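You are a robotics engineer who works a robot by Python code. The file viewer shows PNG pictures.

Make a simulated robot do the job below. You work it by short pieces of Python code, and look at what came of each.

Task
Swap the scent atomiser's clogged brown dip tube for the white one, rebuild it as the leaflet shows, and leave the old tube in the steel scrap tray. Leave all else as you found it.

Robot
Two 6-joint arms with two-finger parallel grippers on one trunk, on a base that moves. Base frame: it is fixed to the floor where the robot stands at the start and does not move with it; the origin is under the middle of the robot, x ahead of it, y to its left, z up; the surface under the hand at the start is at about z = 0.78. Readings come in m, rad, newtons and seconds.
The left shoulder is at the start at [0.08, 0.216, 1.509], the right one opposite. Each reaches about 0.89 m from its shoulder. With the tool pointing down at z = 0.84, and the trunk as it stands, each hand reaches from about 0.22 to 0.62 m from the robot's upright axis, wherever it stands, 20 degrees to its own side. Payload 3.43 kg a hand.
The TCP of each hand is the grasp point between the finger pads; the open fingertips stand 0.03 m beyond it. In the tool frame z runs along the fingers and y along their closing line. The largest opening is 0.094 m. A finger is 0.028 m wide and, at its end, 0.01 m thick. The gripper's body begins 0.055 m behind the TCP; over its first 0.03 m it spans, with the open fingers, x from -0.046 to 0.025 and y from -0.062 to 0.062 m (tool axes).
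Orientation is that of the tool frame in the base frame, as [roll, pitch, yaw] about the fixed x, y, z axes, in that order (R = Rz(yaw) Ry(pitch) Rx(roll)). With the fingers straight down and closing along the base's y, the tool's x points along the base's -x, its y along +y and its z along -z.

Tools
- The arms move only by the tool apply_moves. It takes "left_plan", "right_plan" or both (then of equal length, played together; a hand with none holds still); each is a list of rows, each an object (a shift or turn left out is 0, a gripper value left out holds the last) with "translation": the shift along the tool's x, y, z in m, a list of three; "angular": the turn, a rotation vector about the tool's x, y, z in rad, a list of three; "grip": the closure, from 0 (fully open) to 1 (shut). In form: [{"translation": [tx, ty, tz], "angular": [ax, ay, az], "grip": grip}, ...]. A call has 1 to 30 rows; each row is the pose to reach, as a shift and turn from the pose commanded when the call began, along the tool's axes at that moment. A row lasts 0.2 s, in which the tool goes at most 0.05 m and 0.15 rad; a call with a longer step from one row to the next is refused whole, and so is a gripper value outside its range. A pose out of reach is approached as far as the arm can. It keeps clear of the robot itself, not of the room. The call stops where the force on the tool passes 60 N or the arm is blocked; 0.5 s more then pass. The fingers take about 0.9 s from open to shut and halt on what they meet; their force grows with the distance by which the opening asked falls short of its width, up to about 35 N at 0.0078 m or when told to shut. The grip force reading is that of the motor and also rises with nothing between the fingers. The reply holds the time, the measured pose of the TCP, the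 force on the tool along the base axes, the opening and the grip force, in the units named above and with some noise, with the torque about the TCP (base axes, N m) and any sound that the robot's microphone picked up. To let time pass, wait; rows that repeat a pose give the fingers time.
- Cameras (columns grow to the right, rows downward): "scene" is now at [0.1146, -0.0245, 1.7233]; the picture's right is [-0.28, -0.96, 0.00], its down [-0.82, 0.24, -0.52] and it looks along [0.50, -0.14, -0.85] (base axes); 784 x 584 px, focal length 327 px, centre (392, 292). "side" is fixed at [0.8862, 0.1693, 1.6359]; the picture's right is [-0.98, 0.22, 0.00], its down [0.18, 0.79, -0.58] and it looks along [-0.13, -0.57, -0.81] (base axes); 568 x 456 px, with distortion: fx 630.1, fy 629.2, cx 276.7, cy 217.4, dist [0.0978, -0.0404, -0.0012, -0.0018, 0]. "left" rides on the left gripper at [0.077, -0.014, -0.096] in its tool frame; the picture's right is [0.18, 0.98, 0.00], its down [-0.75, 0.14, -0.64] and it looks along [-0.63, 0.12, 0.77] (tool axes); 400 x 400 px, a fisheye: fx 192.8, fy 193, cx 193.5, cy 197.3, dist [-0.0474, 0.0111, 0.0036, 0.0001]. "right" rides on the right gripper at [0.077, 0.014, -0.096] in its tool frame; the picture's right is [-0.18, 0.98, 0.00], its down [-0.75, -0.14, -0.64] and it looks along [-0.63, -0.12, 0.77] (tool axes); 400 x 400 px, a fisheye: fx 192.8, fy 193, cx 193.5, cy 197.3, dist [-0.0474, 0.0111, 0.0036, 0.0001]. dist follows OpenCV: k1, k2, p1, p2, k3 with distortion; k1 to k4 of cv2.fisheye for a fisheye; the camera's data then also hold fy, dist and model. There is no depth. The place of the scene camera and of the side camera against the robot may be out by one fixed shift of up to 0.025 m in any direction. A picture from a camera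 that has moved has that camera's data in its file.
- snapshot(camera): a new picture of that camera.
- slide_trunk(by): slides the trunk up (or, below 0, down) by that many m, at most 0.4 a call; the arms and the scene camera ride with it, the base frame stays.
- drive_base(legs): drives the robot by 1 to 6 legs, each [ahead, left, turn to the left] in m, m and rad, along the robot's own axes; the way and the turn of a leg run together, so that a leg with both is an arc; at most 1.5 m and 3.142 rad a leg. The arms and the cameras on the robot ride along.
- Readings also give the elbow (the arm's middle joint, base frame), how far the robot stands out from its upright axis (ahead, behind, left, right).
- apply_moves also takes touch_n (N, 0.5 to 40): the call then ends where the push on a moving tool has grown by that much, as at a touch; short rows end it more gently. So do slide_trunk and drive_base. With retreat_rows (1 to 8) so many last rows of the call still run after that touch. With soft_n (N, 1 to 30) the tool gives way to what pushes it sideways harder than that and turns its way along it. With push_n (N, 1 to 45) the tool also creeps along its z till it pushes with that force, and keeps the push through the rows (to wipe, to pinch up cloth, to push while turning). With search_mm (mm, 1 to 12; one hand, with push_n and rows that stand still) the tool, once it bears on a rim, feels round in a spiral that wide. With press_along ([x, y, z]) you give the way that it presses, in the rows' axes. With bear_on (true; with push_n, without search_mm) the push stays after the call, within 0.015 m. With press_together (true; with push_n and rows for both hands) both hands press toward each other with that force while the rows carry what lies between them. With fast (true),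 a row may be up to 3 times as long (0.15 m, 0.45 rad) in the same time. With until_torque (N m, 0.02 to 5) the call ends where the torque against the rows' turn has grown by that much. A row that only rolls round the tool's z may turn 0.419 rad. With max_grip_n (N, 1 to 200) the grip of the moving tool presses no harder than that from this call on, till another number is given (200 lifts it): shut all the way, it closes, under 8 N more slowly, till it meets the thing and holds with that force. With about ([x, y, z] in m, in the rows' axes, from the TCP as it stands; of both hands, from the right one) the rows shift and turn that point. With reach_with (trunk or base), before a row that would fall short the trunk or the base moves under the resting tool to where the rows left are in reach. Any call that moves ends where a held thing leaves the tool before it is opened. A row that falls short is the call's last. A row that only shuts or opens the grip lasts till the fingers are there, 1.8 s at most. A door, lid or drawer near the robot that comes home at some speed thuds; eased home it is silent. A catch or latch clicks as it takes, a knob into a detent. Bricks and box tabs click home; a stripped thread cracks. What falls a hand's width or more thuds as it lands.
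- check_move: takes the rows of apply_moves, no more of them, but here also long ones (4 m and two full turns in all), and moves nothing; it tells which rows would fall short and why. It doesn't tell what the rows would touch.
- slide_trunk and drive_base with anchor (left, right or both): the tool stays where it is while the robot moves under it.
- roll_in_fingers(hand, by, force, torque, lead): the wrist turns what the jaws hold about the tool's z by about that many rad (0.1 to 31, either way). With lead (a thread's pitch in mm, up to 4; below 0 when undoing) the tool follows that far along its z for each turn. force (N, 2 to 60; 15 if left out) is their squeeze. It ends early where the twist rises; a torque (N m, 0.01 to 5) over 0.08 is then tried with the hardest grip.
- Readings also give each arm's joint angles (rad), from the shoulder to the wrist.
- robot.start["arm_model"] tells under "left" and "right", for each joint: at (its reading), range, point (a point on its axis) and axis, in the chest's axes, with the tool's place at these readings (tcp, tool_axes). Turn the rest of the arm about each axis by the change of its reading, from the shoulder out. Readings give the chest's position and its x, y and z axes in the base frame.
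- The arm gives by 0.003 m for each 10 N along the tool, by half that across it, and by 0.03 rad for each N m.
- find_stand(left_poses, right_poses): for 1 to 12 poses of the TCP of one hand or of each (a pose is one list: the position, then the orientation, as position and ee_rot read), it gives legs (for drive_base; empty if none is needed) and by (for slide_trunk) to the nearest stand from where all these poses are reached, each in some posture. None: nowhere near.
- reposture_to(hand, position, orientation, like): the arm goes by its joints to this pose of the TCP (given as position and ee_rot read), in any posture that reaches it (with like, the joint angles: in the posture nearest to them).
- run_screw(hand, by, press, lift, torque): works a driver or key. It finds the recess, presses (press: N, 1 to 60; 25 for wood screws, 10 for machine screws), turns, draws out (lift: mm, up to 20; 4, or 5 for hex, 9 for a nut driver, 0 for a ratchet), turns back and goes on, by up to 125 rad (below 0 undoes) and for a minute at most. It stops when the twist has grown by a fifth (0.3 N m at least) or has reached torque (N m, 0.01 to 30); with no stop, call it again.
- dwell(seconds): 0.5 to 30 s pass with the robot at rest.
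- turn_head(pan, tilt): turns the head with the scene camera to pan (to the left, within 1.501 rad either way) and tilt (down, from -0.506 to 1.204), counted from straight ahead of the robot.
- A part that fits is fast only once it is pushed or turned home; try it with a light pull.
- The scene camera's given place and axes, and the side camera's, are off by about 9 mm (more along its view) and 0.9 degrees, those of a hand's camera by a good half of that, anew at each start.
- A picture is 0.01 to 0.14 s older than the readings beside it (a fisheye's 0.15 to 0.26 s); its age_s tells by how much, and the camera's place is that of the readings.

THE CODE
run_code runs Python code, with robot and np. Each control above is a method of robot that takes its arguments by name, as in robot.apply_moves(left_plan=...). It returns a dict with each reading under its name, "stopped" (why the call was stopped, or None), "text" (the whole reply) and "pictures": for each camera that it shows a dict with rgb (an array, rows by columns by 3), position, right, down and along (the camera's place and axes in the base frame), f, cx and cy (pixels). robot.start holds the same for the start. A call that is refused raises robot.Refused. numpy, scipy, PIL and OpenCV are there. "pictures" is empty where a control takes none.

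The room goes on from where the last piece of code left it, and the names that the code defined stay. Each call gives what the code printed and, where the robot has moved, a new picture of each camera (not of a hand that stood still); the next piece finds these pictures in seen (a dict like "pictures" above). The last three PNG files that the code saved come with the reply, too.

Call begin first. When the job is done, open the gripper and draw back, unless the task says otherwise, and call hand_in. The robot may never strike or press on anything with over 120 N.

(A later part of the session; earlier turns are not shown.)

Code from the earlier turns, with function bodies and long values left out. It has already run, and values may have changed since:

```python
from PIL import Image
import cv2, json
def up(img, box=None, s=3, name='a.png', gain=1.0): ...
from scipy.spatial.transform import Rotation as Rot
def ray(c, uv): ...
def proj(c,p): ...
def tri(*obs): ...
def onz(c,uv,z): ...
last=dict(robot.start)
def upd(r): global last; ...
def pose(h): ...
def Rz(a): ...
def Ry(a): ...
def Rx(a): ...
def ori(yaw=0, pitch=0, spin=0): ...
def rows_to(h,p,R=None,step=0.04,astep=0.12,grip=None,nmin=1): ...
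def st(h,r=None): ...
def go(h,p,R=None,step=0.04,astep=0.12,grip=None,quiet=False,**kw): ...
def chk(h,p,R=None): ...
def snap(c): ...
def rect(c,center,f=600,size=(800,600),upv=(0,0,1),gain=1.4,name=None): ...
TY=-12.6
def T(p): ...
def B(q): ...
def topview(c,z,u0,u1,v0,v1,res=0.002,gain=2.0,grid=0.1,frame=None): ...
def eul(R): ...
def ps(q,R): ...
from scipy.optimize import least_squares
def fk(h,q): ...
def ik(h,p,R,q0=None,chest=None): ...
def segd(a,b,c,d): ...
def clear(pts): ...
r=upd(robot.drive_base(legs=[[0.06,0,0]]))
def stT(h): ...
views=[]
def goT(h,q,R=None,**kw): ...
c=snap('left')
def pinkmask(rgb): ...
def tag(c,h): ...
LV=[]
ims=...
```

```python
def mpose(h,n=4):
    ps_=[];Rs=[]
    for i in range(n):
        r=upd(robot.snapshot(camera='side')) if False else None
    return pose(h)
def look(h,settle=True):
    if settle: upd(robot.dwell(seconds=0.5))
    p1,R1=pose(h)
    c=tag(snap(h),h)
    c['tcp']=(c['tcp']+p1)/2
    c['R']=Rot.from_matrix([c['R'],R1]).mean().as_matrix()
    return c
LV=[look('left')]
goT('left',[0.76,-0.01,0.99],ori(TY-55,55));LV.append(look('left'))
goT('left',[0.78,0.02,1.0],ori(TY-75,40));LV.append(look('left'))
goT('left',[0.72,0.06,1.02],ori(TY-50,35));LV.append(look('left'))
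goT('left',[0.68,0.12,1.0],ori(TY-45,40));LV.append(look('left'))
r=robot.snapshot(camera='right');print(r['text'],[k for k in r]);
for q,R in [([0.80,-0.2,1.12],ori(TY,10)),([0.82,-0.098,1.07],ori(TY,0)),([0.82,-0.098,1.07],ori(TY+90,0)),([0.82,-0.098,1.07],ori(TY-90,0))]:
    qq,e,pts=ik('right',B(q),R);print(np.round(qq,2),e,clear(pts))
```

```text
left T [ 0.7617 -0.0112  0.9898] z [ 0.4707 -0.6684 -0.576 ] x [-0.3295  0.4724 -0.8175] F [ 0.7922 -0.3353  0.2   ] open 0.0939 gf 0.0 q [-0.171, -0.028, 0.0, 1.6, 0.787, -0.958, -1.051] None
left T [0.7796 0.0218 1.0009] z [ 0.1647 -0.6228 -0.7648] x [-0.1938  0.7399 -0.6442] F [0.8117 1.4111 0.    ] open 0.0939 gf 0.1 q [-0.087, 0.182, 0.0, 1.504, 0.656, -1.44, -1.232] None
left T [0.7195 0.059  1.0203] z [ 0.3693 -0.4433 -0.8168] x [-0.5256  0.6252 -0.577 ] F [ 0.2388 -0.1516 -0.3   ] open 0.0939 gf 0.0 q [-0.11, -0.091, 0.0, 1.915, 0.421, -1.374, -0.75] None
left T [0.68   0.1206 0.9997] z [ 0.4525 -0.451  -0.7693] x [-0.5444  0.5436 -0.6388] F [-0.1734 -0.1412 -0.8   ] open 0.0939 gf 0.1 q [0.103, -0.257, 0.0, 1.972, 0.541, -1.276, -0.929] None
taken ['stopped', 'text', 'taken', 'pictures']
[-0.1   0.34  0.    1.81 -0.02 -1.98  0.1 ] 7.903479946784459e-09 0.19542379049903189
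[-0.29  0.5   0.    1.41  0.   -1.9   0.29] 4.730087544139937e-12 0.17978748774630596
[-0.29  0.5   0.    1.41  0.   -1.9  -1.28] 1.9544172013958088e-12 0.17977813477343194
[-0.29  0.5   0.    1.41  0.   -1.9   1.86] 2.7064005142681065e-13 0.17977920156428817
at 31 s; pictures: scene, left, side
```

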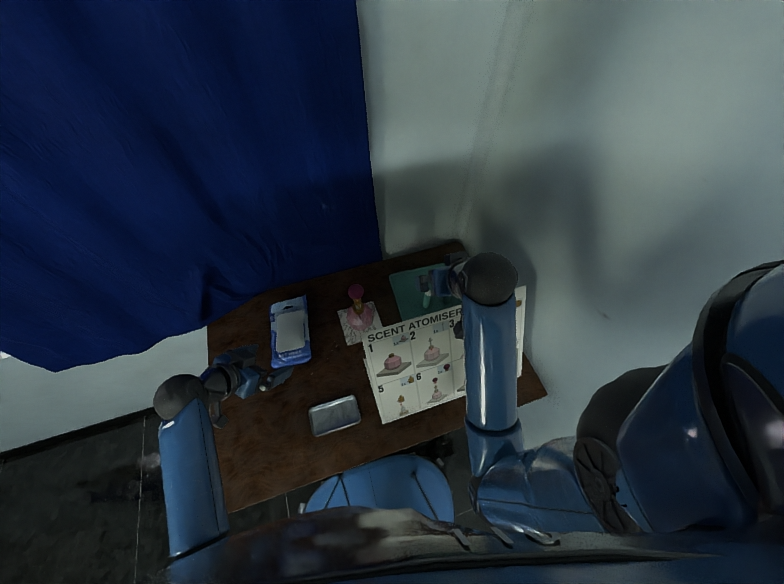

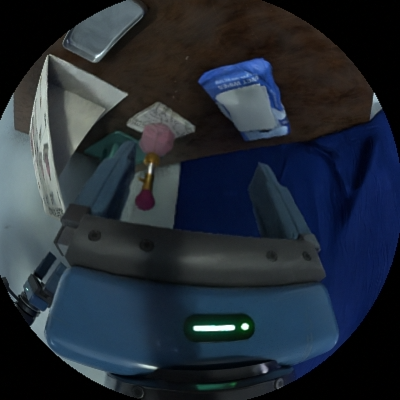

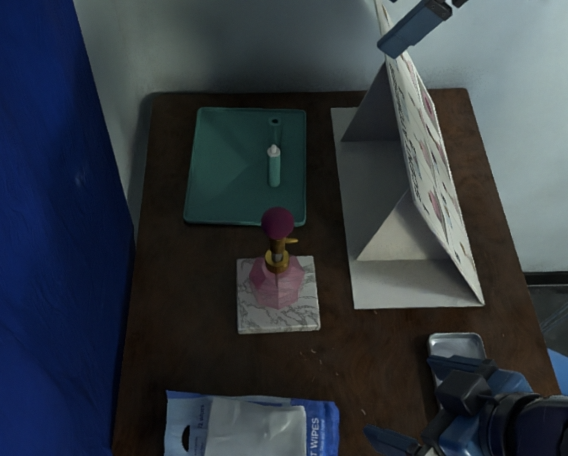

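```python
RV=[]
goT('right',[0.80,-0.25,1.12],ori(TY,10));RV.append(look('right'))
goT('right',[0.83,-0.316,1.04],ori(TY,0));RV.append(look('right'))
goT('right',[0.82,-0.2,1.07],ori(TY,0));RV.append(look('right'))
goT('right',[0.82,-0.098,1.07],ori(TY,0));RV.append(look('right'))
for c in RV+LV:
    print(c['R'].T@(c['position']-c['tcp']), c['R'].T@c['along'], c['R'].T@c['right'])
up(np.hstack([c['rgb'] for c in RV]),None,1,'a.png',1.5)
```

```text
right T [ 0.7987 -0.2503  1.1194] z [ 0.1741 -0.0005 -0.9847] x [-0.9847  0.0007 -0.1741] F [-0.3043  0.4443  0.7   ] open 0.0944 gf 0.1 q [0.009, 0.332, 0.0, 1.822, 0.002, -1.979, -0.007] None
right T [ 0.8303 -0.315   1.0374] z [-0.007   0.0026 -1.    ] x [-1.     -0.0003  0.007 ] F [-0.1527  0.6831  0.    ] open 0.0944 gf 0.0 q [0.138, 0.463, 0.0, 1.36, 0.0, -1.829, -0.138] None
right T [ 0.822  -0.201   1.0707] z [-0.004  -0.0006 -1.    ] x [-1.     -0.0013  0.004 ] F [-0.4443 -0.3043  0.4   ] open 0.0944 gf 0.0 q [-0.091, 0.443, 0.0, 1.492, 0.0, -1.941, 0.093] None
right T [ 0.8186 -0.0972  1.0735] z [-0.003   0.0026 -1.    ] x [-1.      0.0017  0.003 ] F [ 0.1412 -0.1734  0.    ] open 0.0944 gf 0.0 q [-0.291, 0.492, 0.0, 1.419, 0.003, -1.915, 0.295] None
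[ 0.0764  0.0158 -0.0955] [-0.6299 -0.1179  0.7677] [-0.1846  0.9828 -0.0006]
[ 0.0765  0.0142 -0.098 ] [-0.6304 -0.1176  0.7673] [-0.184   0.9829 -0.0005]
[ 0.0766  0.0149 -0.0974] [-0.6328 -0.1189  0.7652] [-0.1832  0.9831  0.0012]
[ 0.0762  0.013  -0.0946] [-0.6314 -0.1173  0.7665] [-0.1852  0.9827 -0.0022]
[ 0.0753 -0.014  -0.0968] [-0.63    0.1179  0.7675] [0.1841 0.9829 0.0001]
[ 0.0752 -0.0126 -0.0958] [-0.63    0.1167  0.7677] [0.1837 0.9829 0.0012]
[ 0.0761 -0.0148 -0.0954] [-0.6301  0.1189  0.7673] [ 0.1847  0.9828 -0.0007]
[ 0.0748 -0.015  -0.096 ] [-0.6291  0.1204  0.768 ] [ 0.1858  0.9825 -0.0018]
[ 0.0758 -0.0153 -0.0959] [-0.6311  0.1214  0.7661] [ 0.1849  0.9828 -0.0035]
at 38 s; pictures: scene, right, side, a.png
```

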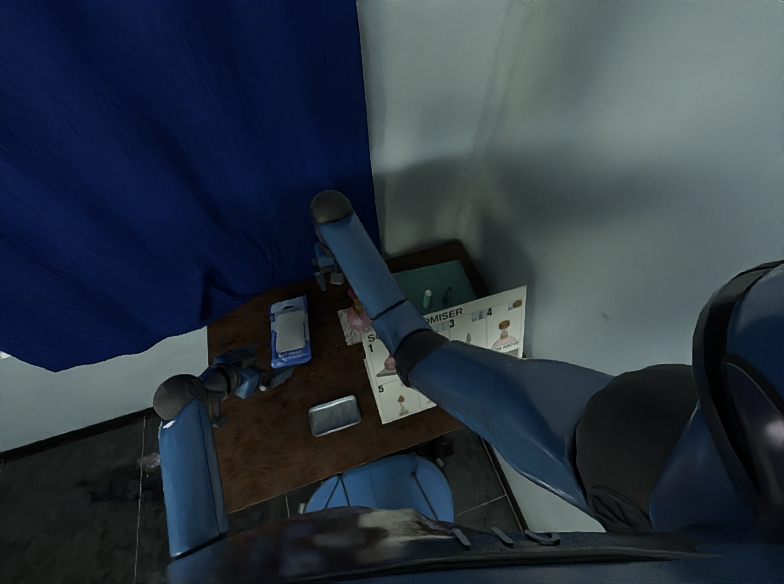

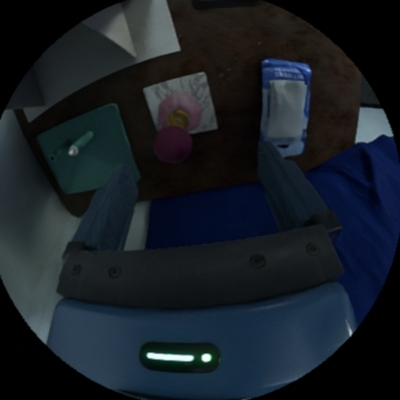

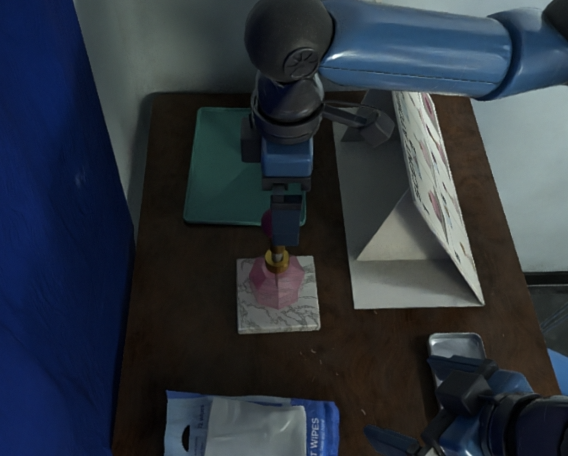

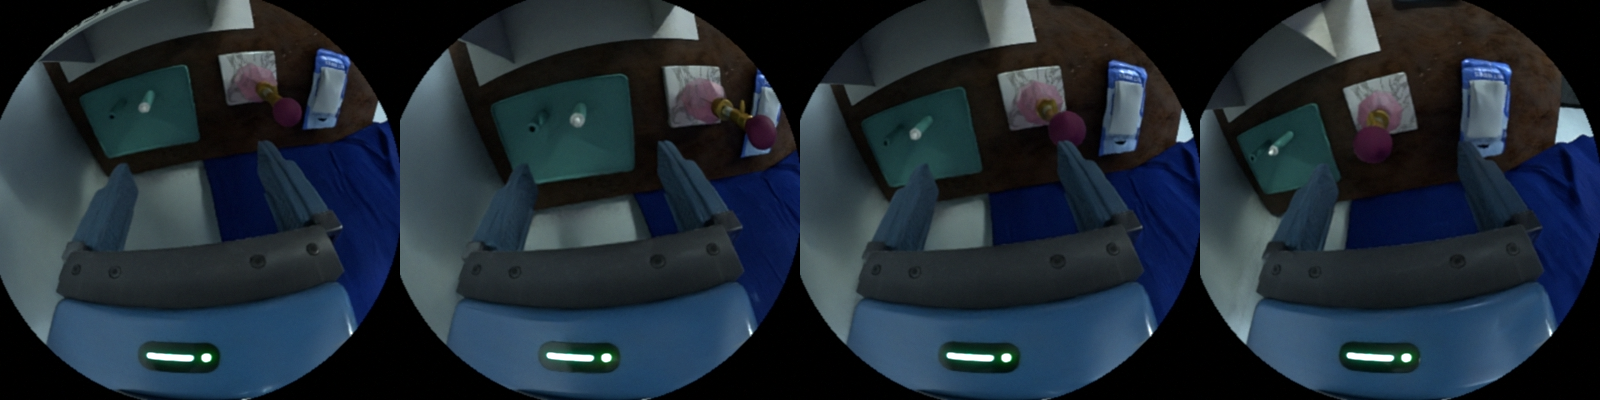

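```python
A=[];Cc=[];Q=[];E=[]
import time
t0=time.time()
for i in range(8):
    r=upd(robot.dwell(seconds=0.5));A.append(r['right_position']);Q.append(r['right_joint angles']);E.append(Rot.from_matrix(ori(TY).T@pose('right')[1]).as_rotvec())
    c=snap('right');Cc.append(np.r_[c['position'],c['along']])
print(time.time()-t0)
print(np.array(A),np.std(A,0));print(np.array(Cc),np.std(Cc,0));print(np.array(Q));print(np.array(E));print(r['text'])
```

```text
31.522870540618896
[[ 0.7776 -0.2733  1.0735]
 [ 0.7776 -0.2734  1.0735]
 [ 0.7776 -0.2734  1.0735]
 [ 0.7776 -0.2733  1.0735]
 [ 0.7776 -0.2733  1.0735]
 [ 0.7776 -0.2734  1.0735]
 [ 0.7776 -0.2734  1.0735]
 [ 0.7776 -0.2734  1.0735]] [0. 0. 0.]
[[ 0.7064 -0.2443  1.1683  0.5888 -0.2495 -0.7687]
 [ 0.7064 -0.2444  1.1683  0.5888 -0.2495 -0.7687]
 [ 0.7064 -0.2444  1.1683  0.5889 -0.2495 -0.7687]
 [ 0.7064 -0.2444  1.1683  0.5889 -0.2495 -0.7687]
 [ 0.7064 -0.2444  1.1683  0.5889 -0.2495 -0.7687]
 [ 0.7064 -0.2444  1.1683  0.5889 -0.2495 -0.7687]
 [ 0.7064 -0.2444  1.1683  0.5889 -0.2495 -0.7687]
 [ 0.7064 -0.2444  1.1683  0.5888 -0.2495 -0.7687]] [0. 0. 0. 0. 0. 0.]
[[-0.29   0.492  0.     1.419  0.005 -1.915  0.293]
 [-0.29   0.492  0.     1.419  0.005 -1.915  0.293]
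 [-0.29   0.492  0.     1.419  0.005 -1.915  0.293]
 [-0.29   0.492  0.     1.419  0.005 -1.915  0.293]
 [-0.29   0.492  0.     1.419  0.005 -1.915  0.293]
 [-0.29   0.492  0.     1.419  0.005 -1.915  0.293]
 [-0.29   0.492  0.     1.419  0.005 -1.915  0.293]
 [-0.29   0.492  0.     1.419  0.005 -1.915  0.293]]
[[-0.0026  0.003  -0.0003]
 [-0.0026  0.003  -0.0003]
 [-0.0026  0.003  -0.0003]
 [-0.0026  0.003  -0.0003]
 [-0.0026  0.003  -0.0003]
 [-0.0026  0.003  -0.0003]
 [-0.0026  0.003  -0.0003]
 [-0.0026  0.003  -0.0003]]
t: 42.0
left_position: [0.6901, -0.0308, 1.0004]
left_ee_rot: [3.141, 0.693, 2.137]
left_wrist_force: [0.1, -0.2, -0.4]
left_mean force: [0.03, -0.19, 0.02]
left_moment: [0.01, 0.01, 0.02]
left_opening: 0.0939
left_grasp_force: 0.1
left_joint angles: [0.103, -0.257, 0.0, 1.974, 0.541, -1.278, -0.929]
left_elbow: [0.3011, 0.1153, 1.1481]
right_position: [0.7776, -0.2734, 1.0735]
right_ee_rot: [3.139, -0.003, 2.922]
right_wrist_force: [0.7, -0.1, -0.4]
right_mean force: [-0.15, 0.32, -0.17]
right_moment: [0.03, -0.01, -0.02]
right_opening: 0.0944
right_grasp_force: 0.1
right_joint angles: [-0.29, 0.492, 0.0, 1.419, 0.005, -1.915, 0.293]
right_elbow: [0.4656, -0.2974, 1.2078]
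trunk travel left (down, up): [-0.84, 0.0]
robot x, y, heading: [0.2313, -0.0842, -0.218]
stands out: [0.622, 0.375, 0.362, 0.364]
chest position: [0.2325, -0.083, 1.5084]
chest axes: [[0.976, -0.2176, -0.0002], [0.2176, 0.976, 0.0], [0.0002, 0.0, 1.0]]
head pan, tilt: [-0.281, 1.025]
stops so far: 1
at 42 s; pictures: scene, side
```

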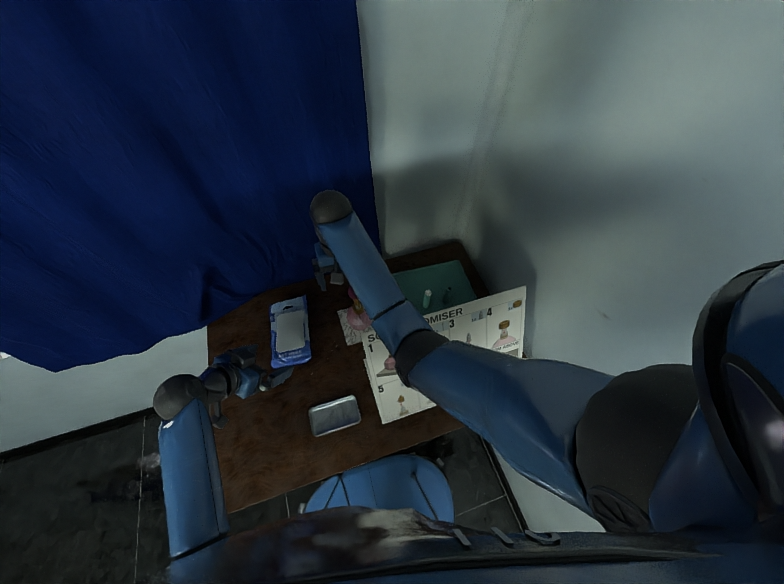

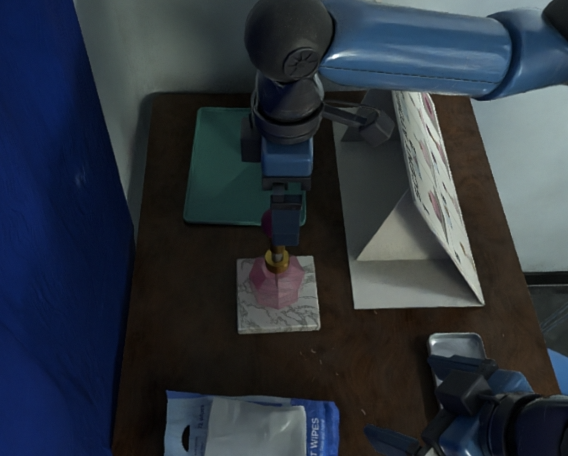

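```python
def camR(c): return np.stack([c['right'],c['down'],c['along']],1)
def orth(M):
    U,_,Vt=np.linalg.svd(M);return U@Vt
NOM={}
for h,V in (('right',RV),('left',LV)):
    NOM[h]=(np.mean([c['R'].T@(c['position']-c['tcp']) for c in V],0), orth(np.mean([c['R'].T@camR(c) for c in V],0)))
print(NOM)
def tool_from_cam(c,h):
    t,Rc=NOM[h];R=orth(camR(c))@Rc.T;return c['position']-R@t,R
CMD={'right':(B([0.82,-0.098,1.07]),ori(TY)),'left':pose('left')}
def crow(h,p,R,grip=None):
    p0,R0=CMD[h]
    r={'translation':(R0.T@(np.array(p,float)-p0)).tolist(),'angular':Rot.from_matrix(R0.T@R).as_rotvec().tolist()}
    if grip is not None:r['grip']=grip
    return r
def mv(h,q=None,R=None,d=None,step=0.04,astep=0.12,grip=None,hold=0,show=True,**kw):
    p0,R0=CMD[h]
    p=p0.copy() if q is None else B(q)
    if d is not None:p=p+B(d)
    if R is None:R=R0
    w=Rot.from_matrix(R0.T@R).as_rotvec()
    n=int(max(1,np.ceil(np.linalg.norm(p-p0)/step-1e-6),np.ceil(np.linalg.norm(w)/astep-1e-6)))
    rows=[crow(h,p0+(p-p0)*i/n,R0@Rot.from_rotvec(w*i/n).as_matrix(),grip) for i in range(1,n+1)]
    rows+=[rows[-1]]*hold
    assert len(rows)<=30,len(rows)
    r=upd(robot.apply_moves(**{h+'_plan':rows},**kw))
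    odd=[k for k in r if 'reach' in k or 'short' in k]
    if r['stopped'] or odd or 'push_n' in kw or 'soft_n' in kw:
        CMD[h]=pose(h)
        print('!!',r['stopped'],[(k,r[k]) for k in odd])
    else: CMD[h]=(p,R)
    extra=[(k,r[k]) for k in r if 'sound' in k or 'hear' in k or 'micro' in k]
    if extra:print(extra)
    if show:sT(h)
    return r
def sT(h):
    p,R=pose(h)
    print('%s t=%.1f T'%(h,last['t']),T(p),'cmd',T(CMD[h][0]),'dR',np.round(Rot.from_matrix(CMD[h][1].T@R).as_rotvec(),3),'F',np.round(T(last[h+'_wrist_force']),1),'M',np.round(T(last[h+'_moment']),2),'op',last[h+'_opening'],'gf',last[h+'_grasp_force'])
def fkp(h):
    a,b,_=fk(h,last[h+'_joint angles']);cR=np.array(last['chest axes']).T
    return cR@a+last['chest position'],cR@b
def cmp(c,h):
    p,R=tool_from_cam(c,h)
    print('  read-cmd',np.round(1000*T(c['tcp']-CMD[h][0]),1),'cam-cmd',np.round(1000*T(p-CMD[h][0]),1),'fk-cmd',np.round(1000*T(fkp(h)[0]-CMD[h][0]),1),'camrot',np.round(Rot.from_matrix(CMD[h][1].T@R).as_rotvec(),4))
for q,R in [([0.82,-0.098,1.07],ori(TY+45)),([0.82,-0.098,1.07],ori(TY+90)),([0.82,-0.098,1.07],ori(TY+140)),([0.82,-0.098,1.07],ori(TY+20)),([0.82,-0.098,1.07],ori(TY-45)),([0.82,-0.098,1.07],ori(TY-90)),([0.82,-0.098,1.07],ori(TY-135)),([0.82,-0.098,1.07],ori(TY))]:
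    mv('right',q,R,astep=0.14,show=False);c=look('right');RV.append(c);cmp(c,'right')
```

```text
{'right': (array([ 0.0764,  0.0145, -0.0964]), array([[-0.1843, -0.7535, -0.6311],
       [ 0.9829, -0.1416, -0.1179],
       [-0.0005, -0.642 ,  0.7667]])), 'left': (array([ 0.0755, -0.0143, -0.096 ]), array([[ 0.1846, -0.7543, -0.6301],
       [ 0.9828,  0.1411,  0.1191],
       [-0.0009, -0.6413,  0.7673]]))}
  read-cmd [-1.7  0.5  1.4] cam-cmd [-0.4 -0.6  2.4] fk-cmd [-1.8  0.7  2.4] camrot [ 0.0006 -0.0024  0.0018]
  read-cmd [ 1.8 -0.8  2. ] cam-cmd [-0.4 -0.8  2.2] fk-cmd [-0.2 -0.3  2. ] camrot [-0.0032 -0.0036  0.0005]
  read-cmd [-0.9  1.   1.8] cam-cmd [-0.2  0.7  1.8] fk-cmd [-1.2  0.5  2.1] camrot [-0.0008  0.0003 -0.0016]
  read-cmd [0.2 0.5 3.3] cam-cmd [-1.  -0.7  1.7] fk-cmd [-0.5  1.3  2.6] camrot [ 0.0004  0.0032 -0.0018]
  read-cmd [-2.3 -0.6  2.4] cam-cmd [-1.1 -0.9  1.4] fk-cmd [-1.9 -0.6  2.3] camrot [-0.0021  0.0027 -0.0019]
  read-cmd [-1.9 -0.2  2.3] cam-cmd [-0.4 -0.2  0.9] fk-cmd [-1.2  0.7  2.7] camrot [0.0003 0.0021 0.0003]
  read-cmd [-1.5  1.8  1.5] cam-cmd [-1.1  0.9  2.1] fk-cmd [-1.2  0.7  2.1] camrot [ 0.0034  0.0013 -0.0008]
  read-cmd [-2.1  1.7  1.4] cam-cmd [-0.6 -0.7  1.3] fk-cmd [-1.7  0.3  1.5] camrot [-0.0007  0.0019 -0.    ]
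at 63 s; pictures: scene, side
```

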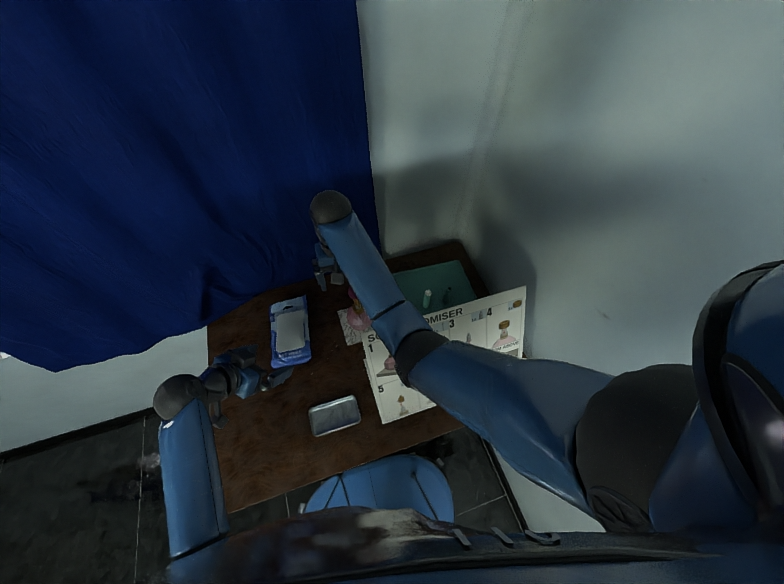

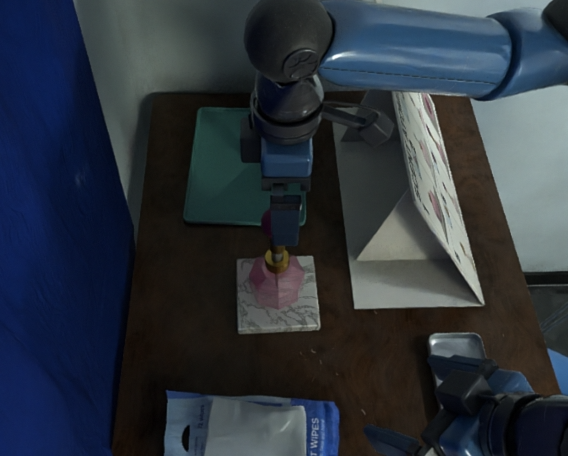

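```python
off=np.array([-1.0,0.2,2.0])/1000
spins=[45,90,140,20,-45,-90,-135,0]
for c in RV+LV:
    p,R=tool_from_cam(c,c['hand']);c['tp']=0.35*c['tcp']+0.65*p;c['tR']=Rot.from_matrix([R,c['R']]).mean().as_matrix()
for c,s in zip(RV[4:],spins):
    c['tp']=B(np.array([0.82,-0.098,1.07])+off);c['tR']=ori(TY+s)@Rot.from_rotvec([0,0.001,-0.0005]).as_matrix()
RV[3]['tp']=RV[-1]['tp'];RV[3]['tR']=RV[-1]['tR']
CMD['right']=(RV[-1]['tp'].copy(),RV[-1]['tR'].copy())
CAL={h:(NOM[h][0].copy(),NOM[h][1].copy()) for h in NOM}
def cal(c,CALh=None):
    t,Rc=CAL[c['hand']] if CALh is None else CALh
    d=dict(c);R=c['tR']@Rc;d['position']=c['tp']+c['tR']@t;d['right'],d['down'],d['along']=R.T;return d
ims=[topview(cal(c),0.79,0.66,1.0,-0.42,0.16,res=0.0014,gain=1.8,grid=0) for c in RV]
Image.fromarray(np.vstack([np.hstack(ims[i*3:i*3+3]) for i in range(4)])).save('a.png')
```

```text
at 63 s; pictures: a.png
```

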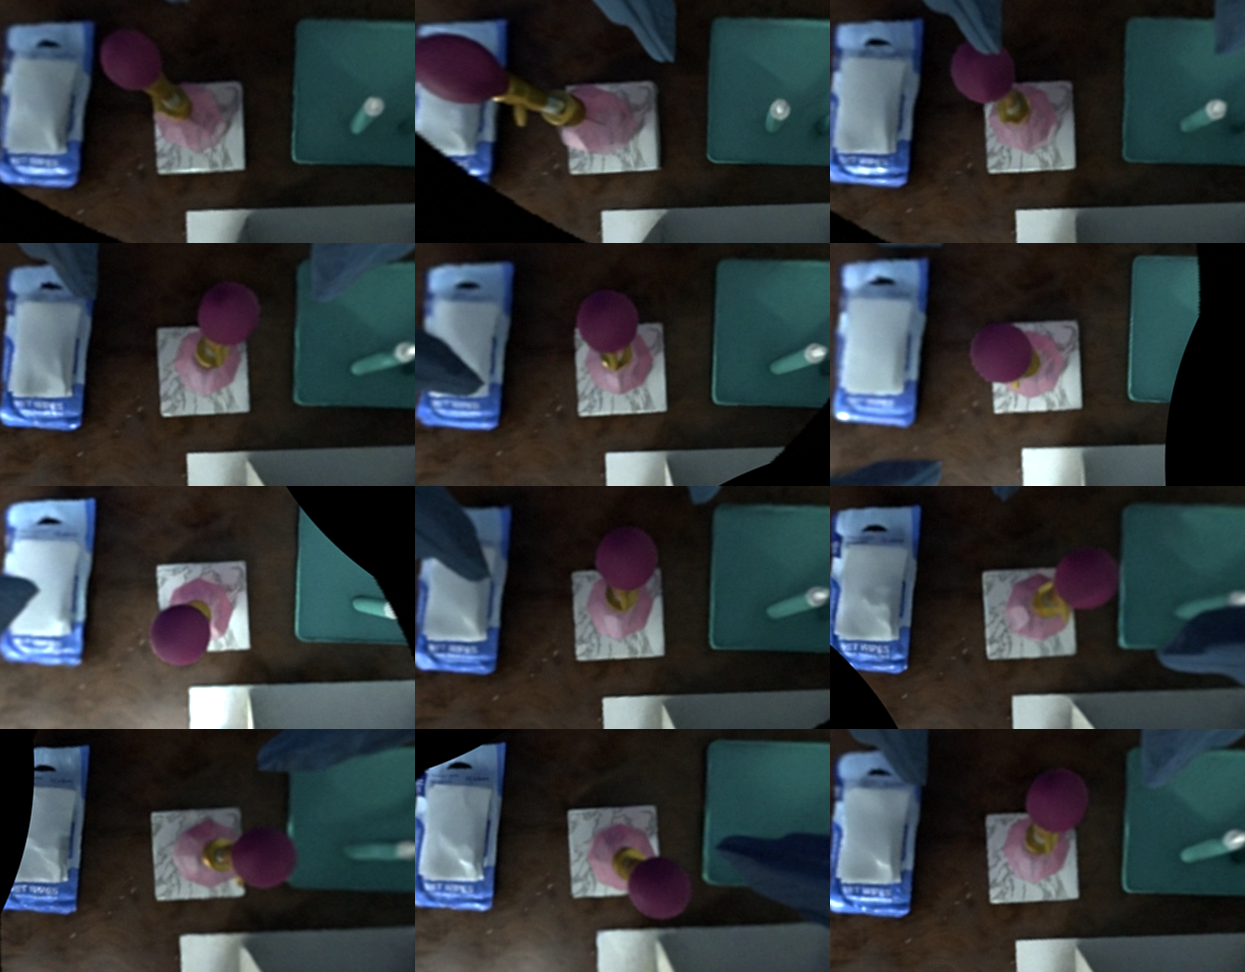

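```python
def bulb_fit(c,guess,toponly=False):
    cc=cal(c) if 'hand' in c else c
    D=np.linalg.norm(cc['position']-guess)
    rc=rect(cc,guess,f=4000*D,size=(300,300),gain=1.0)
    im=cv2.GaussianBlur(rc['rgb'],(0,0),2).astype(float)
    s=(im[...,0]-im[...,1])/(im[...,0]+im[...,1]+10)
    m=((s>0.3)&(im[...,2]>im[...,1]*1.15)).astype(np.uint8)
    n,lab,stt,cen=cv2.connectedComponentsWithStats(m);k=1+np.argmax(stt[1:,4])
    cnt=max(cv2.findContours((lab==k).astype(np.uint8),cv2.RETR_EXTERNAL,cv2.CHAIN_APPROX_NONE)[0],key=len)[:,0].astype(float)
    c0=cen[k].copy();r0=np.sqrt(stt[k,4]/np.pi)
    # refine edge by the strongest radial colour gradient
    from scipy.ndimage import map_coordinates
    pts=[]
    for a in np.radians(np.arange(0,360,5)):
        if toponly and np.sin(a)>0.25: continue
        rr=np.arange(r0-18,r0+18,0.5);xy=c0+rr[:,None]*[np.cos(a),np.sin(a)]
        pr=np.stack([map_coordinates(im[...,j],[xy[:,1],xy[:,0]],order=1) for j in range(3)],1)
        g=np.linalg.norm(np.gradient(pr,axis=0),axis=1);i=np.argmax(g[2:-2])+2;pts.append(xy[i])
    pts=np.array(pts)
    f=least_squares(lambda x:np.linalg.norm(pts-x[:2],axis=1)-x[2],[*c0,r0],loss='cauchy',f_scale=1.5)
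    o,d=ray(rc,f.x[:2]);v=rc['rgb'].copy();v=np.clip(v*1.8,0,255).astype(np.uint8);cv2.circle(v,tuple(np.round(f.x[:2]).astype(int)),int(round(f.x[2])),(0,255,0),1)
    return proj(cc,o+d*D),f.x[2]/4000,v
obs=[];vis=[]
g=B([0.822,-0.098,0.975])
ALL=RV+LV
for i,c in enumerate(ALL):
    uv,rad,v=bulb_fit(c,g,toponly=(c['hand']=='left' or i<2));obs.append((i,0,uv));vis.append(v[::2,::2])
vis+= [vis[0]*0]*(18-len(vis))
PTS=[g]
def patch(c,q,half,res=0.0007):
    return cv2.cvtColor(topview(cal(c),q[2],q[0]-half*res,q[0]+(half-0.01)*res,q[1]-half*res,q[1]+(half-0.01)*res,res=res,gain=1,grid=0),cv2.COLOR_RGB2GRAY).astype(np.float32)
def px2q(x,y,z): return np.array([1.0-y*0.0014,0.16-x*0.0014,z])
cands=[px2q(161,172,0.795),px2q(249,169,0.795),px2q(157,85,0.795),px2q(245,82,0.795),px2q(188,210,0.782),px2q(85,180,0.79),px2q(296,158,0.79),px2q(298,24,0.79),px2q(50,45,0.785),px2q(74,150,0.805)]
for q in cands:
    ref=3 if q[0]<0.9 and not(q[0]>0.87 and q[1]<-0.15) else 7
    if q[0]>0.9: ref=0
    tpl=patch(ALL[ref],q,22);j=len(PTS);PTS.append(B(q));n=0
    for i,c in enumerate(ALL):
        im=patch(c,q,42);m=cv2.matchTemplate(im,tpl,cv2.TM_CCOEFF_NORMED);_,mx,_,(x,y)=cv2.minMaxLoc(m)
        if mx<0.9 or not(0<x<m.shape[1]-1 and 0<y<m.shape[0]-1): continue
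        dx=0.5*(m[y,x-1]-m[y,x+1])/(m[y,x-1]-2*mx+m[y,x+1]);dy=0.5*(m[y-1,x]-m[y+1,x])/(m[y-1,x]-2*mx+m[y+1,x])
        qq=q-np.array([(y+dy-20)*0.0007,(x+dx-20)*0.0007,0]);obs.append((i,j,proj(cal(c),B(qq))));n+=1
    print(q,n)
Image.fromarray(np.vstack([np.hstack(vis[:9]),np.hstack(vis[9:])])).save('a.png')
def ba(obs,PTS):
    def unpack(x):
        C={h:(NOM[h][0]+x[6*k:6*k+3],NOM[h][1]@Rot.from_rotvec(x[6*k+3:6*k+6]).as_matrix()) for k,h in enumerate(('right','left'))}
        return C,x[12:].reshape(-1,3)
    def f(x):
        C,X=unpack(x);cs=[cal(c,C[c['hand']]) for c in ALL]
        r=[(proj(cs[i],X[j])-uv)/0.5 for i,j,uv in obs]
        return np.r_[np.ravel(r),x[:12]/np.tile([.004]*3+[.007]*3,2),(X-np.array(PTS)).ravel()/0.03]
    s=least_squares(f,np.r_[np.zeros(12),np.ravel(PTS)],loss='soft_l1',x_scale=0.001)
    cov=np.linalg.inv(s.jac.T@s.jac)
    return unpack(s.x),s,np.sqrt(np.diag(cov))
(C,X),s,sd=ba(obs,PTS)
print(s.x[:12],sd[:12]);print(np.array([T(p) for p in X]),sd[12:15])
res=s.fun[:2*len(obs)].reshape(-1,2)*0.5
print('rms',np.sqrt((res**2).mean()),np.median(np.abs(res)));print(np.round(res[:17],2))
```

```text
[ 0.7592 -0.0654  0.795 ] 15
[ 0.7634 -0.1886  0.795 ] 16
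[ 0.881  -0.0598  0.795 ] 12
[ 0.8852 -0.183   0.795 ] 1
[ 0.706  -0.1032  0.782 ] 17
[0.748 0.041 0.79 ] 13
[ 0.7788 -0.2544  0.79  ] 11
[ 0.9664 -0.2572  0.79  ] 12
[0.937 0.09  0.785] 11
[0.79   0.0564 0.805 ] 11
[-0.0037 -0.0004  0.0049 -0.0091  0.0054 -0.0024 -0.0047 -0.0026 -0.0026
  0.0047  0.0061 -0.0028] [0.0007 0.0007 0.0021 0.002  0.002  0.0018 0.0022 0.0008 0.0016 0.0035
 0.0024 0.0025]
[[ 0.8274 -0.1204  0.9731]
 [ 0.7653 -0.0634  0.7908]
 [ 0.7699 -0.1855  0.7999]
 [ 0.8859 -0.0567  0.7963]
 [ 0.8903 -0.1788  0.7962]
 [ 0.7127 -0.1023  0.7855]
 [ 0.7536  0.0365  0.8009]
 [ 0.7849 -0.2522  0.7869]
 [ 0.9734 -0.2566  0.7887]
 [ 0.9378  0.0827  0.793 ]
 [ 0.7949  0.0555  0.8075]] [0.0003 0.0004 0.0021]
rms 0.6067369649180921 0.3088417070748619
[[ 0.59  0.99]
 [-0.17 -1.3 ]
 [ 0.22  2.54]
 [ 0.11 -0.54]
 [-0.12  0.96]
 [ 0.85 -3.48]
 [ 0.61 -2.54]
 [-0.32  1.32]
 [-0.22 -0.18]
 [-0.83 -0.01]
 [-1.03 -0.13]
 [-0.34  0.07]
 [-0.06  0.79]
 [ 0.76 -1.  ]
 [ 0.09  0.52]
 [ 0.64 -0.64]
 [ 0.06  0.03]]
at 63 s; pictures: a.png
```

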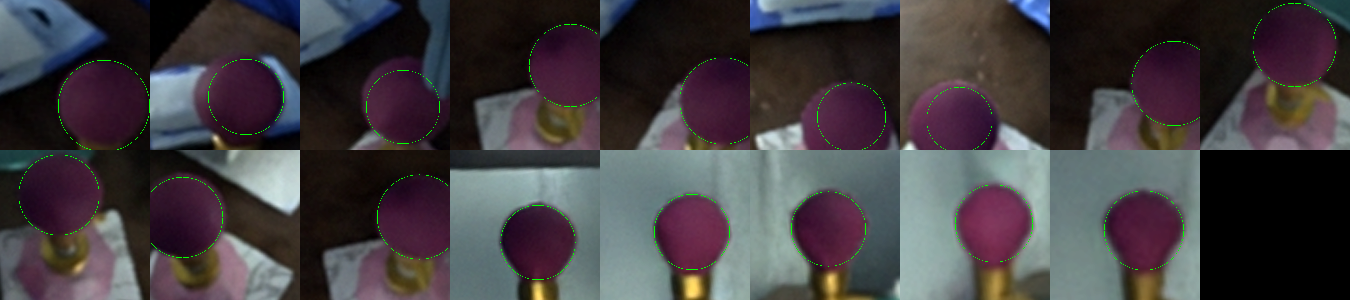

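```python
from scipy.ndimage import map_coordinates
CAL=C
def circ_fit(cc,guess,rad,angs=None,win=14,scale=4000):
    D=np.linalg.norm(cc['position']-guess)
    rc=rect(cc,guess,f=scale*D,size=(300,300),gain=1.0)
    im=cv2.GaussianBlur(np.sqrt(rc['rgb'].astype(float)),(0,0),2)
    x=np.array([150,150,rad*scale])
    for it in range(2):
        pts=[]
        for a in np.radians(np.arange(0,360,5) if angs is None else angs):
            rr=np.arange(x[2]-win,x[2]+win,0.5);xy=x[:2]+rr[:,None]*[np.cos(a),np.sin(a)]
            pr=np.stack([map_coordinates(im[...,j],[xy[:,1],xy[:,0]],order=1) for j in range(3)],1)
            g=np.linalg.norm(np.gradient(pr,axis=0),axis=1);i=np.argmax(g[2:-2])+2;pts.append(xy[i])
        pts=np.array(pts)
        x=least_squares(lambda x:np.linalg.norm(pts-x[:2],axis=1)-x[2],x,loss='cauchy',f_scale=1.5).x
    o,d=ray(rc,x[:2]);v=np.clip(rc['rgb']*1.8,0,255).astype(np.uint8);cv2.circle(v,tuple(np.round(x[:2]).astype(int)),int(round(x[2])),(0,255,0),1)
    return proj(cc,o+d*D),x[2]/scale,v
vis=[];PTS=list(X)
for i,c in enumerate(ALL):
    top=(c['hand']=='left' or i<2)
    uv,rad,v=circ_fit(cal(c),X[0],0.02,angs=np.arange(165,376,4) if top else None);obs[i]=(i,0,uv);vis.append(v[::2,::2]);print(round(rad,4),end=' ')
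vis+= [vis[0]*0]*(18-len(vis))
Image.fromarray(np.vstack([np.hstack(vis[:9]),np.hstack(vis[9:])])).save('a.png')
(C,X),s,sd=ba(obs,PTS);CAL=C
print(s.x[:12],sd[:12]);print(np.array([T(p) for p in X]),sd[12:15])
res=s.fun[:2*len(obs)].reshape(-1,2)*0.5
print('rms',np.sqrt((res**2).mean()),np.median(np.abs(res)));print(np.round(res[:17],2).tolist())
# check against the fingers
out=[]
for c in (RV[-1],LV[-1]):
    cc=cal(c);im=cv2.resize(np.clip(c['rgb']*1.8,0,255).astype(np.uint8),None,fx=3,fy=3,interpolation=cv2.INTER_CUBIC)
    for sy in(-1,1):
        for x in (-0.014,0,0.014):
            for z in (0.03,0.0):
                u,v=(proj(cc,c['tp']+c['tR']@[x,sy*0.047,z])+0.5)*3-0.5;cv2.circle(im,(int(u),int(v)),2,(0,255,0),-1)
    out.append(im[330:800,100:1100])
Image.fromarray(np.vstack(out)).save('b.png')
```

```text
0.0217 0.0209 0.0211 0.0213 0.0213 0.0213 0.0211 0.0214 0.0215 0.0207 0.0211 0.0213 0.0203 0.0205 0.0203 0.0204 0.0206 [-0.0042 -0.0016  0.0047 -0.0078  0.0073 -0.     -0.0053 -0.0034 -0.0027
  0.0033  0.0055  0.0013] [0.0006 0.0005 0.002  0.0016 0.0018 0.0017 0.0021 0.0008 0.0015 0.0033
 0.0024 0.0024]
[[ 0.8264 -0.1211  0.9745]
 [ 0.7654 -0.0635  0.7919]
 [ 0.7699 -0.1854  0.8007]
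 [ 0.8856 -0.0569  0.7977]
 [ 0.8904 -0.1789  0.7962]
 [ 0.7129 -0.1023  0.7862]
 [ 0.7538  0.0362  0.802 ]
 [ 0.7849 -0.2521  0.7871]
 [ 0.9728 -0.2564  0.79  ]
 [ 0.9375  0.082   0.7945]
 [ 0.7951  0.055   0.8088]] [0.0002 0.0002 0.002 ]
rms 0.5152689348064 0.29786145087133775
[[-0.19, 0.44], [0.23, 1.14], [-1.11, -1.29], [0.3, -1.22], [0.74, -0.12], [-0.46, -0.01], [-0.2, 0.01], [0.13, 0.39], [-0.72, -0.03], [0.23, 0.46], [-0.07, -0.19], [-0.55, -0.54], [-0.12, 0.45], [0.29, -0.58], [0.08, 0.75], [0.46, -0.38], [-0.09, 0.21]]
at 63 s; pictures: a.png, b.png
```

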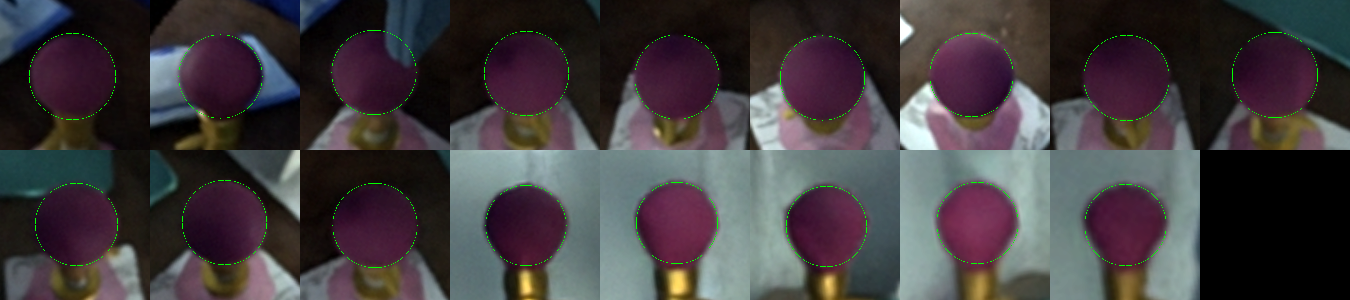

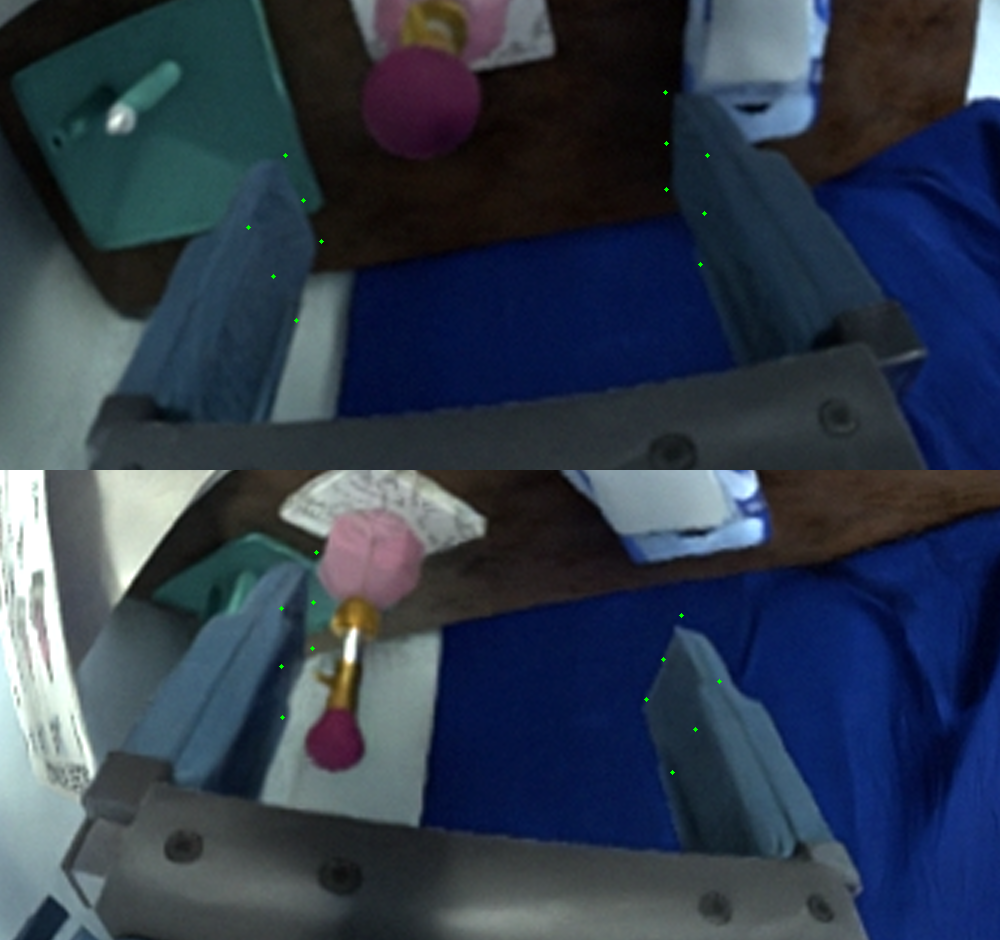

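```python
AX=np.array([0.8266,-0.1211])
def elev(c,ax,z0,z1,half=0.035,res=0.0002,gain=1.4,tick=0.005,label=0.01):
    cc=cal(c) if 'hand' in c else c
    a=B([ax[0],ax[1],0]);d=a-cc['position'];d[2]=0;d/=np.linalg.norm(d);r=np.cross(d,[0,0,1])
    xs=np.arange(-half,half-1e-9,res);zs=np.arange(z1,z0+1e-9,-res);Xs,Zs=np.meshgrid(xs,zs)
    pts=a+Xs.reshape(-1,1)*r+Zs.reshape(-1,1)*np.array([0,0,1.])
    uv=proj(cc,pts).reshape(Xs.shape+(2,)).astype(np.float32)
    im=np.ascontiguousarray(np.clip(cv2.remap(cc['rgb'],uv[...,0],uv[...,1],cv2.INTER_CUBIC)*float(gain),0,255).astype(np.uint8))
    W=im.shape[1]
    for k in range(int(np.ceil(z0/tick)),int(z1/tick)+1):
        z=k*tick;y=int(round((z1-z)/res));L=abs(z/label-round(z/label))<1e-6
        cv2.line(im,(0,y),(14 if L else 7,y),(255,255,0),1);cv2.line(im,(W-(14 if L else 7),y),(W,y),(255,255,0),1);im[max(y,0):y+1,W//2-2:W//2+3]=(0,255,0)
        if L:cv2.putText(im,'%.3f'%z,(15,y+4),0,0.4,(255,255,0),1)
    for k in range(-int(half/0.005),int(half/0.005)+1):
        x=int(round((k*0.005+half)/res));cv2.line(im,(x,0),(x,10 if k%2==0 else 5),(255,255,0),1)
    return im
def save(ims,name='a.png',ax=1):
    Image.fromarray(np.concatenate(ims,ax) if isinstance(ims,list) else ims).save(name)
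save([elev(c,AX,0.79,1.0) for c in LV[:3]])
print([T(cal(c)['position']) for c in LV[:3]])
# white tube tip
wo=[]
for i in (0,1,2,3,4,7,11):
    c=RV[i];cc=cal(c);uv=proj(cc,B([0.835,-0.34,0.875]));g=cv2.GaussianBlur(c['rgb'].min(2).astype(float),(0,0),1)
    x0,y0=np.round(uv).astype(int);w=g[y0-15:y0+16,x0-15:x0+16];m=np.clip(w-0.6*w.max(),0,None);yy,xx=np.mgrid[y0-15:y0+16,x0-15:x0+16]
    wo.append((cc,((m*xx).sum()/m.sum(),(m*yy).sum()/m.sum())))
p,e=tri(*wo);print(T(p),e)
```

```text
[array([0.7047, 0.0668, 0.9578]), array([0.677 , 0.0779, 0.9903]), array([0.732 , 0.1303, 1.0306])]
[ 0.831  -0.3368  0.8701] [0.001  0.0014 0.0018 0.0027 0.0002 0.001  0.0015]
at 63 s; pictures: a.png
```

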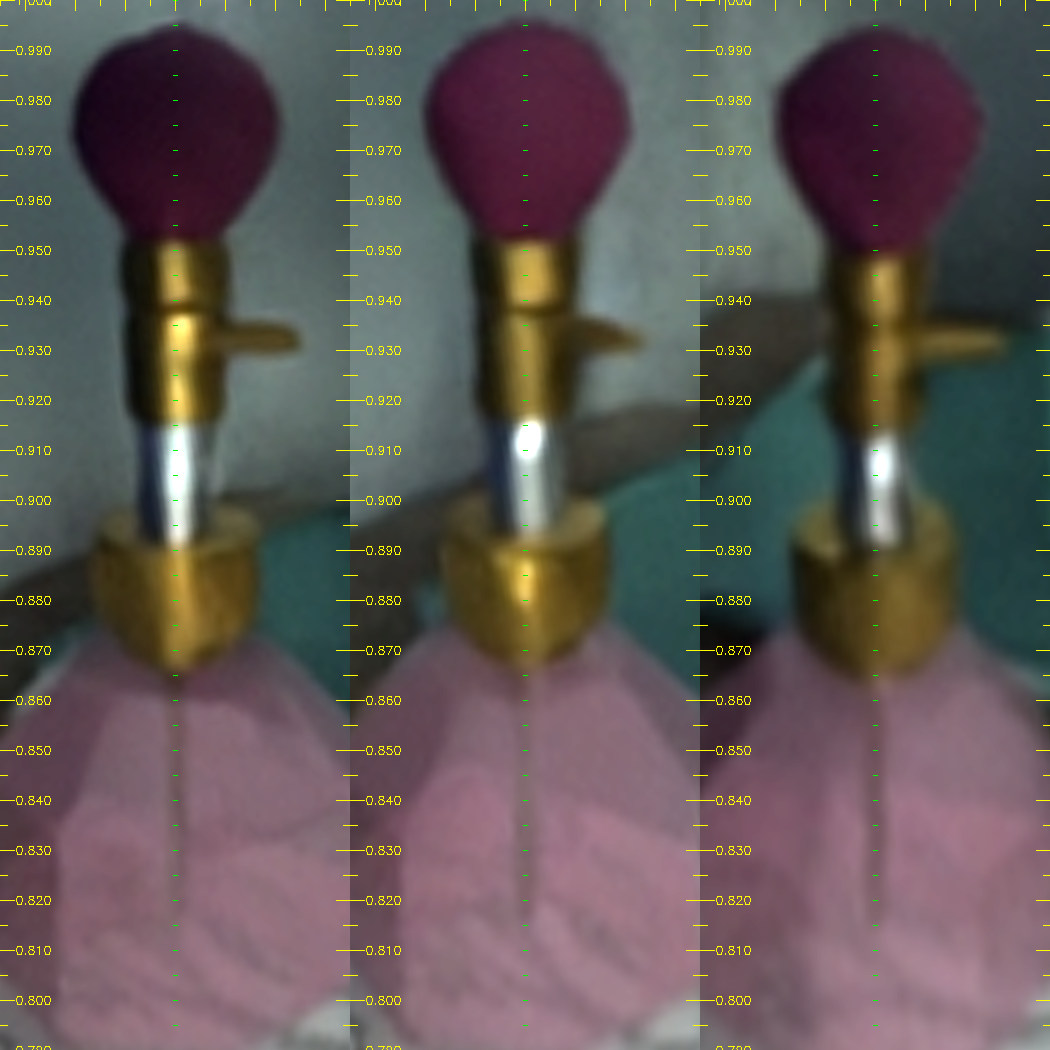

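```python
def look(h,settle=True):
    if settle: upd(robot.dwell(seconds=0.5))
    c=tag(snap(h),h)
    p,R=tool_from_cam(c,h);c['ep']=0.3*c['tcp']+0.7*p;c['eR']=Rot.from_matrix([R,c['R']]).mean().as_matrix()
    c['tp'],c['tR']=c['ep'],c['eR'];c['cmd']=(CMD[h][0].copy(),CMD[h][1].copy())
    return c
im=topview(cal(LV[4]),0.79,0.42,0.9,-0.2,0.36,res=0.0008,gain=1.8,grid=0.05)
save(im)
for q in [[0.68,0.04,0.815],[0.665,0.065,0.815],[0.65,0.02,0.815],[0.62,0.11,0.815],[0.58,0.14,0.815],[0.54,0.16,0.815],[0.5,0.15,0.815],[0.48,0.08,0.815],[0.48,0.0,0.815],[0.57,0.02,0.83]]:
    qq,e,pts=ik('right',B(q),ori(TY+40));print(q,np.round(qq,2),'%.4f %.3f'%(e,clear(pts)),T(pts[3]))
    print('   ',robot.check_move(right_plan=[crow('right',B([q[0],q[1],1.0]),ori(TY+40)),crow('right',B(q),ori(TY+40))])['text'][:200])
```

```text
[0.68, 0.04, 0.815] [-0.68  0.45  0.    0.65 -0.   -1.1  -0.02] 0.0000 0.099 [ 0.4731 -0.1265  1.198 ]
    right hand would fall short: row 2 (row 2: the arm would meet the other arm; short by 0.044 m and 0.0 rad; the last pose is in reach with the trunk moved by -0.05 m; with reach_with the robot looks fo
[0.665, 0.065, 0.815] [-0.74  0.48  0.    0.6  -0.   -1.08  0.04] 0.0000 0.123 [ 0.4717 -0.1116  1.2035]
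    right hand would fall short: row 2 (row 2: the arm would meet the other arm; short by 0.081 m and 0.0 rad; the last pose is in reach with the trunk moved by -0.1 m; with reach_with the robot looks for
[0.65, 0.02, 0.815] [-0.68  0.29  0.    0.9  -0.   -1.19 -0.01] 0.0000 0.100 [ 0.4321 -0.1581  1.1717]
    right hand would fall short: row 2 (row 2: the arm would meet the other arm; short by 0.021 m and 0.0 rad; the last pose is in reach with the trunk moved by -0.05 m; with reach_with the robot looks fo
[0.62, 0.11, 0.815] [-0.88  0.49  0.    0.58 -0.   -1.07  0.18] 0.0000 0.175 [ 0.4537 -0.0904  1.2054]
    right hand would fall short: row 1, 2 (row 1: the arm would meet the other arm; short by 0.016 m and 0.035 rad; no clear posture reaches the last pose from here; it does with the base 0.071 m ahead an
[0.58, 0.14, 0.815] [-0.99  0.49  0.    0.58 -0.   -1.07  0.29] 0.0000 0.214 [ 0.4364 -0.077   1.2057]
    right hand would fall short: row 1, 2 (row 1: the arm would meet the other arm; short by 0.065 m and 0.14 rad; no clear posture reaches the last pose from here; it does with the base 0.0 m ahead and 0
[0.54, 0.16, 0.815] [-1.08  0.47  0.    0.61 -0.   -1.08  0.38] 0.0000 0.247 [ 0.4168 -0.0723  1.2018]
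    right hand would fall short: row 1, 2 (row 1: the arm would meet the other arm; short by 0.1 m and 0.175 rad; no clear posture reaches the last pose from here; it does with the base 0.0 m ahead and 0.
[0.5, 0.15, 0.815] [-1.15  0.34  0.    0.83 -0.   -1.17  0.46] 0.0000 0.265 [ 0.3878 -0.1035  1.1793]
    right hand would fall short: row 1, 2 (row 1: the arm would meet the robot's body; short by 0.071 m and 0.105 rad; no clear posture reaches the last pose from here; it does with the base -0.071 m ahea
[0.48, 0.08, 0.815] [-1.13  0.09  0.    1.18 -0.   -1.26  0.43] 0.0000 0.254 [ 0.3546 -0.1833  1.151 ]
    right hand would fall short: row 1, 2 (row 1: the arm would meet the robot's body; short by 0.048 m and 0.087 rad; no clear posture reaches the last pose from here; it does with the base 0.0 m ahead a
[0.48, 0.0, 0.815] [-1.01 -0.11  0.    1.4  -0.   -1.29  0.31] 0.0000 0.221 [ 0.3228 -0.249   1.1443]
    every row is in reach
[0.57, 0.02, 0.83] [-0.83  0.07  0.    1.25 -0.   -1.32  0.13] 0.0000 0.152 [ 0.3677 -0.1993  1.1499]
    every row is in reach
at 63 s; pictures: scene, side, a.png
```

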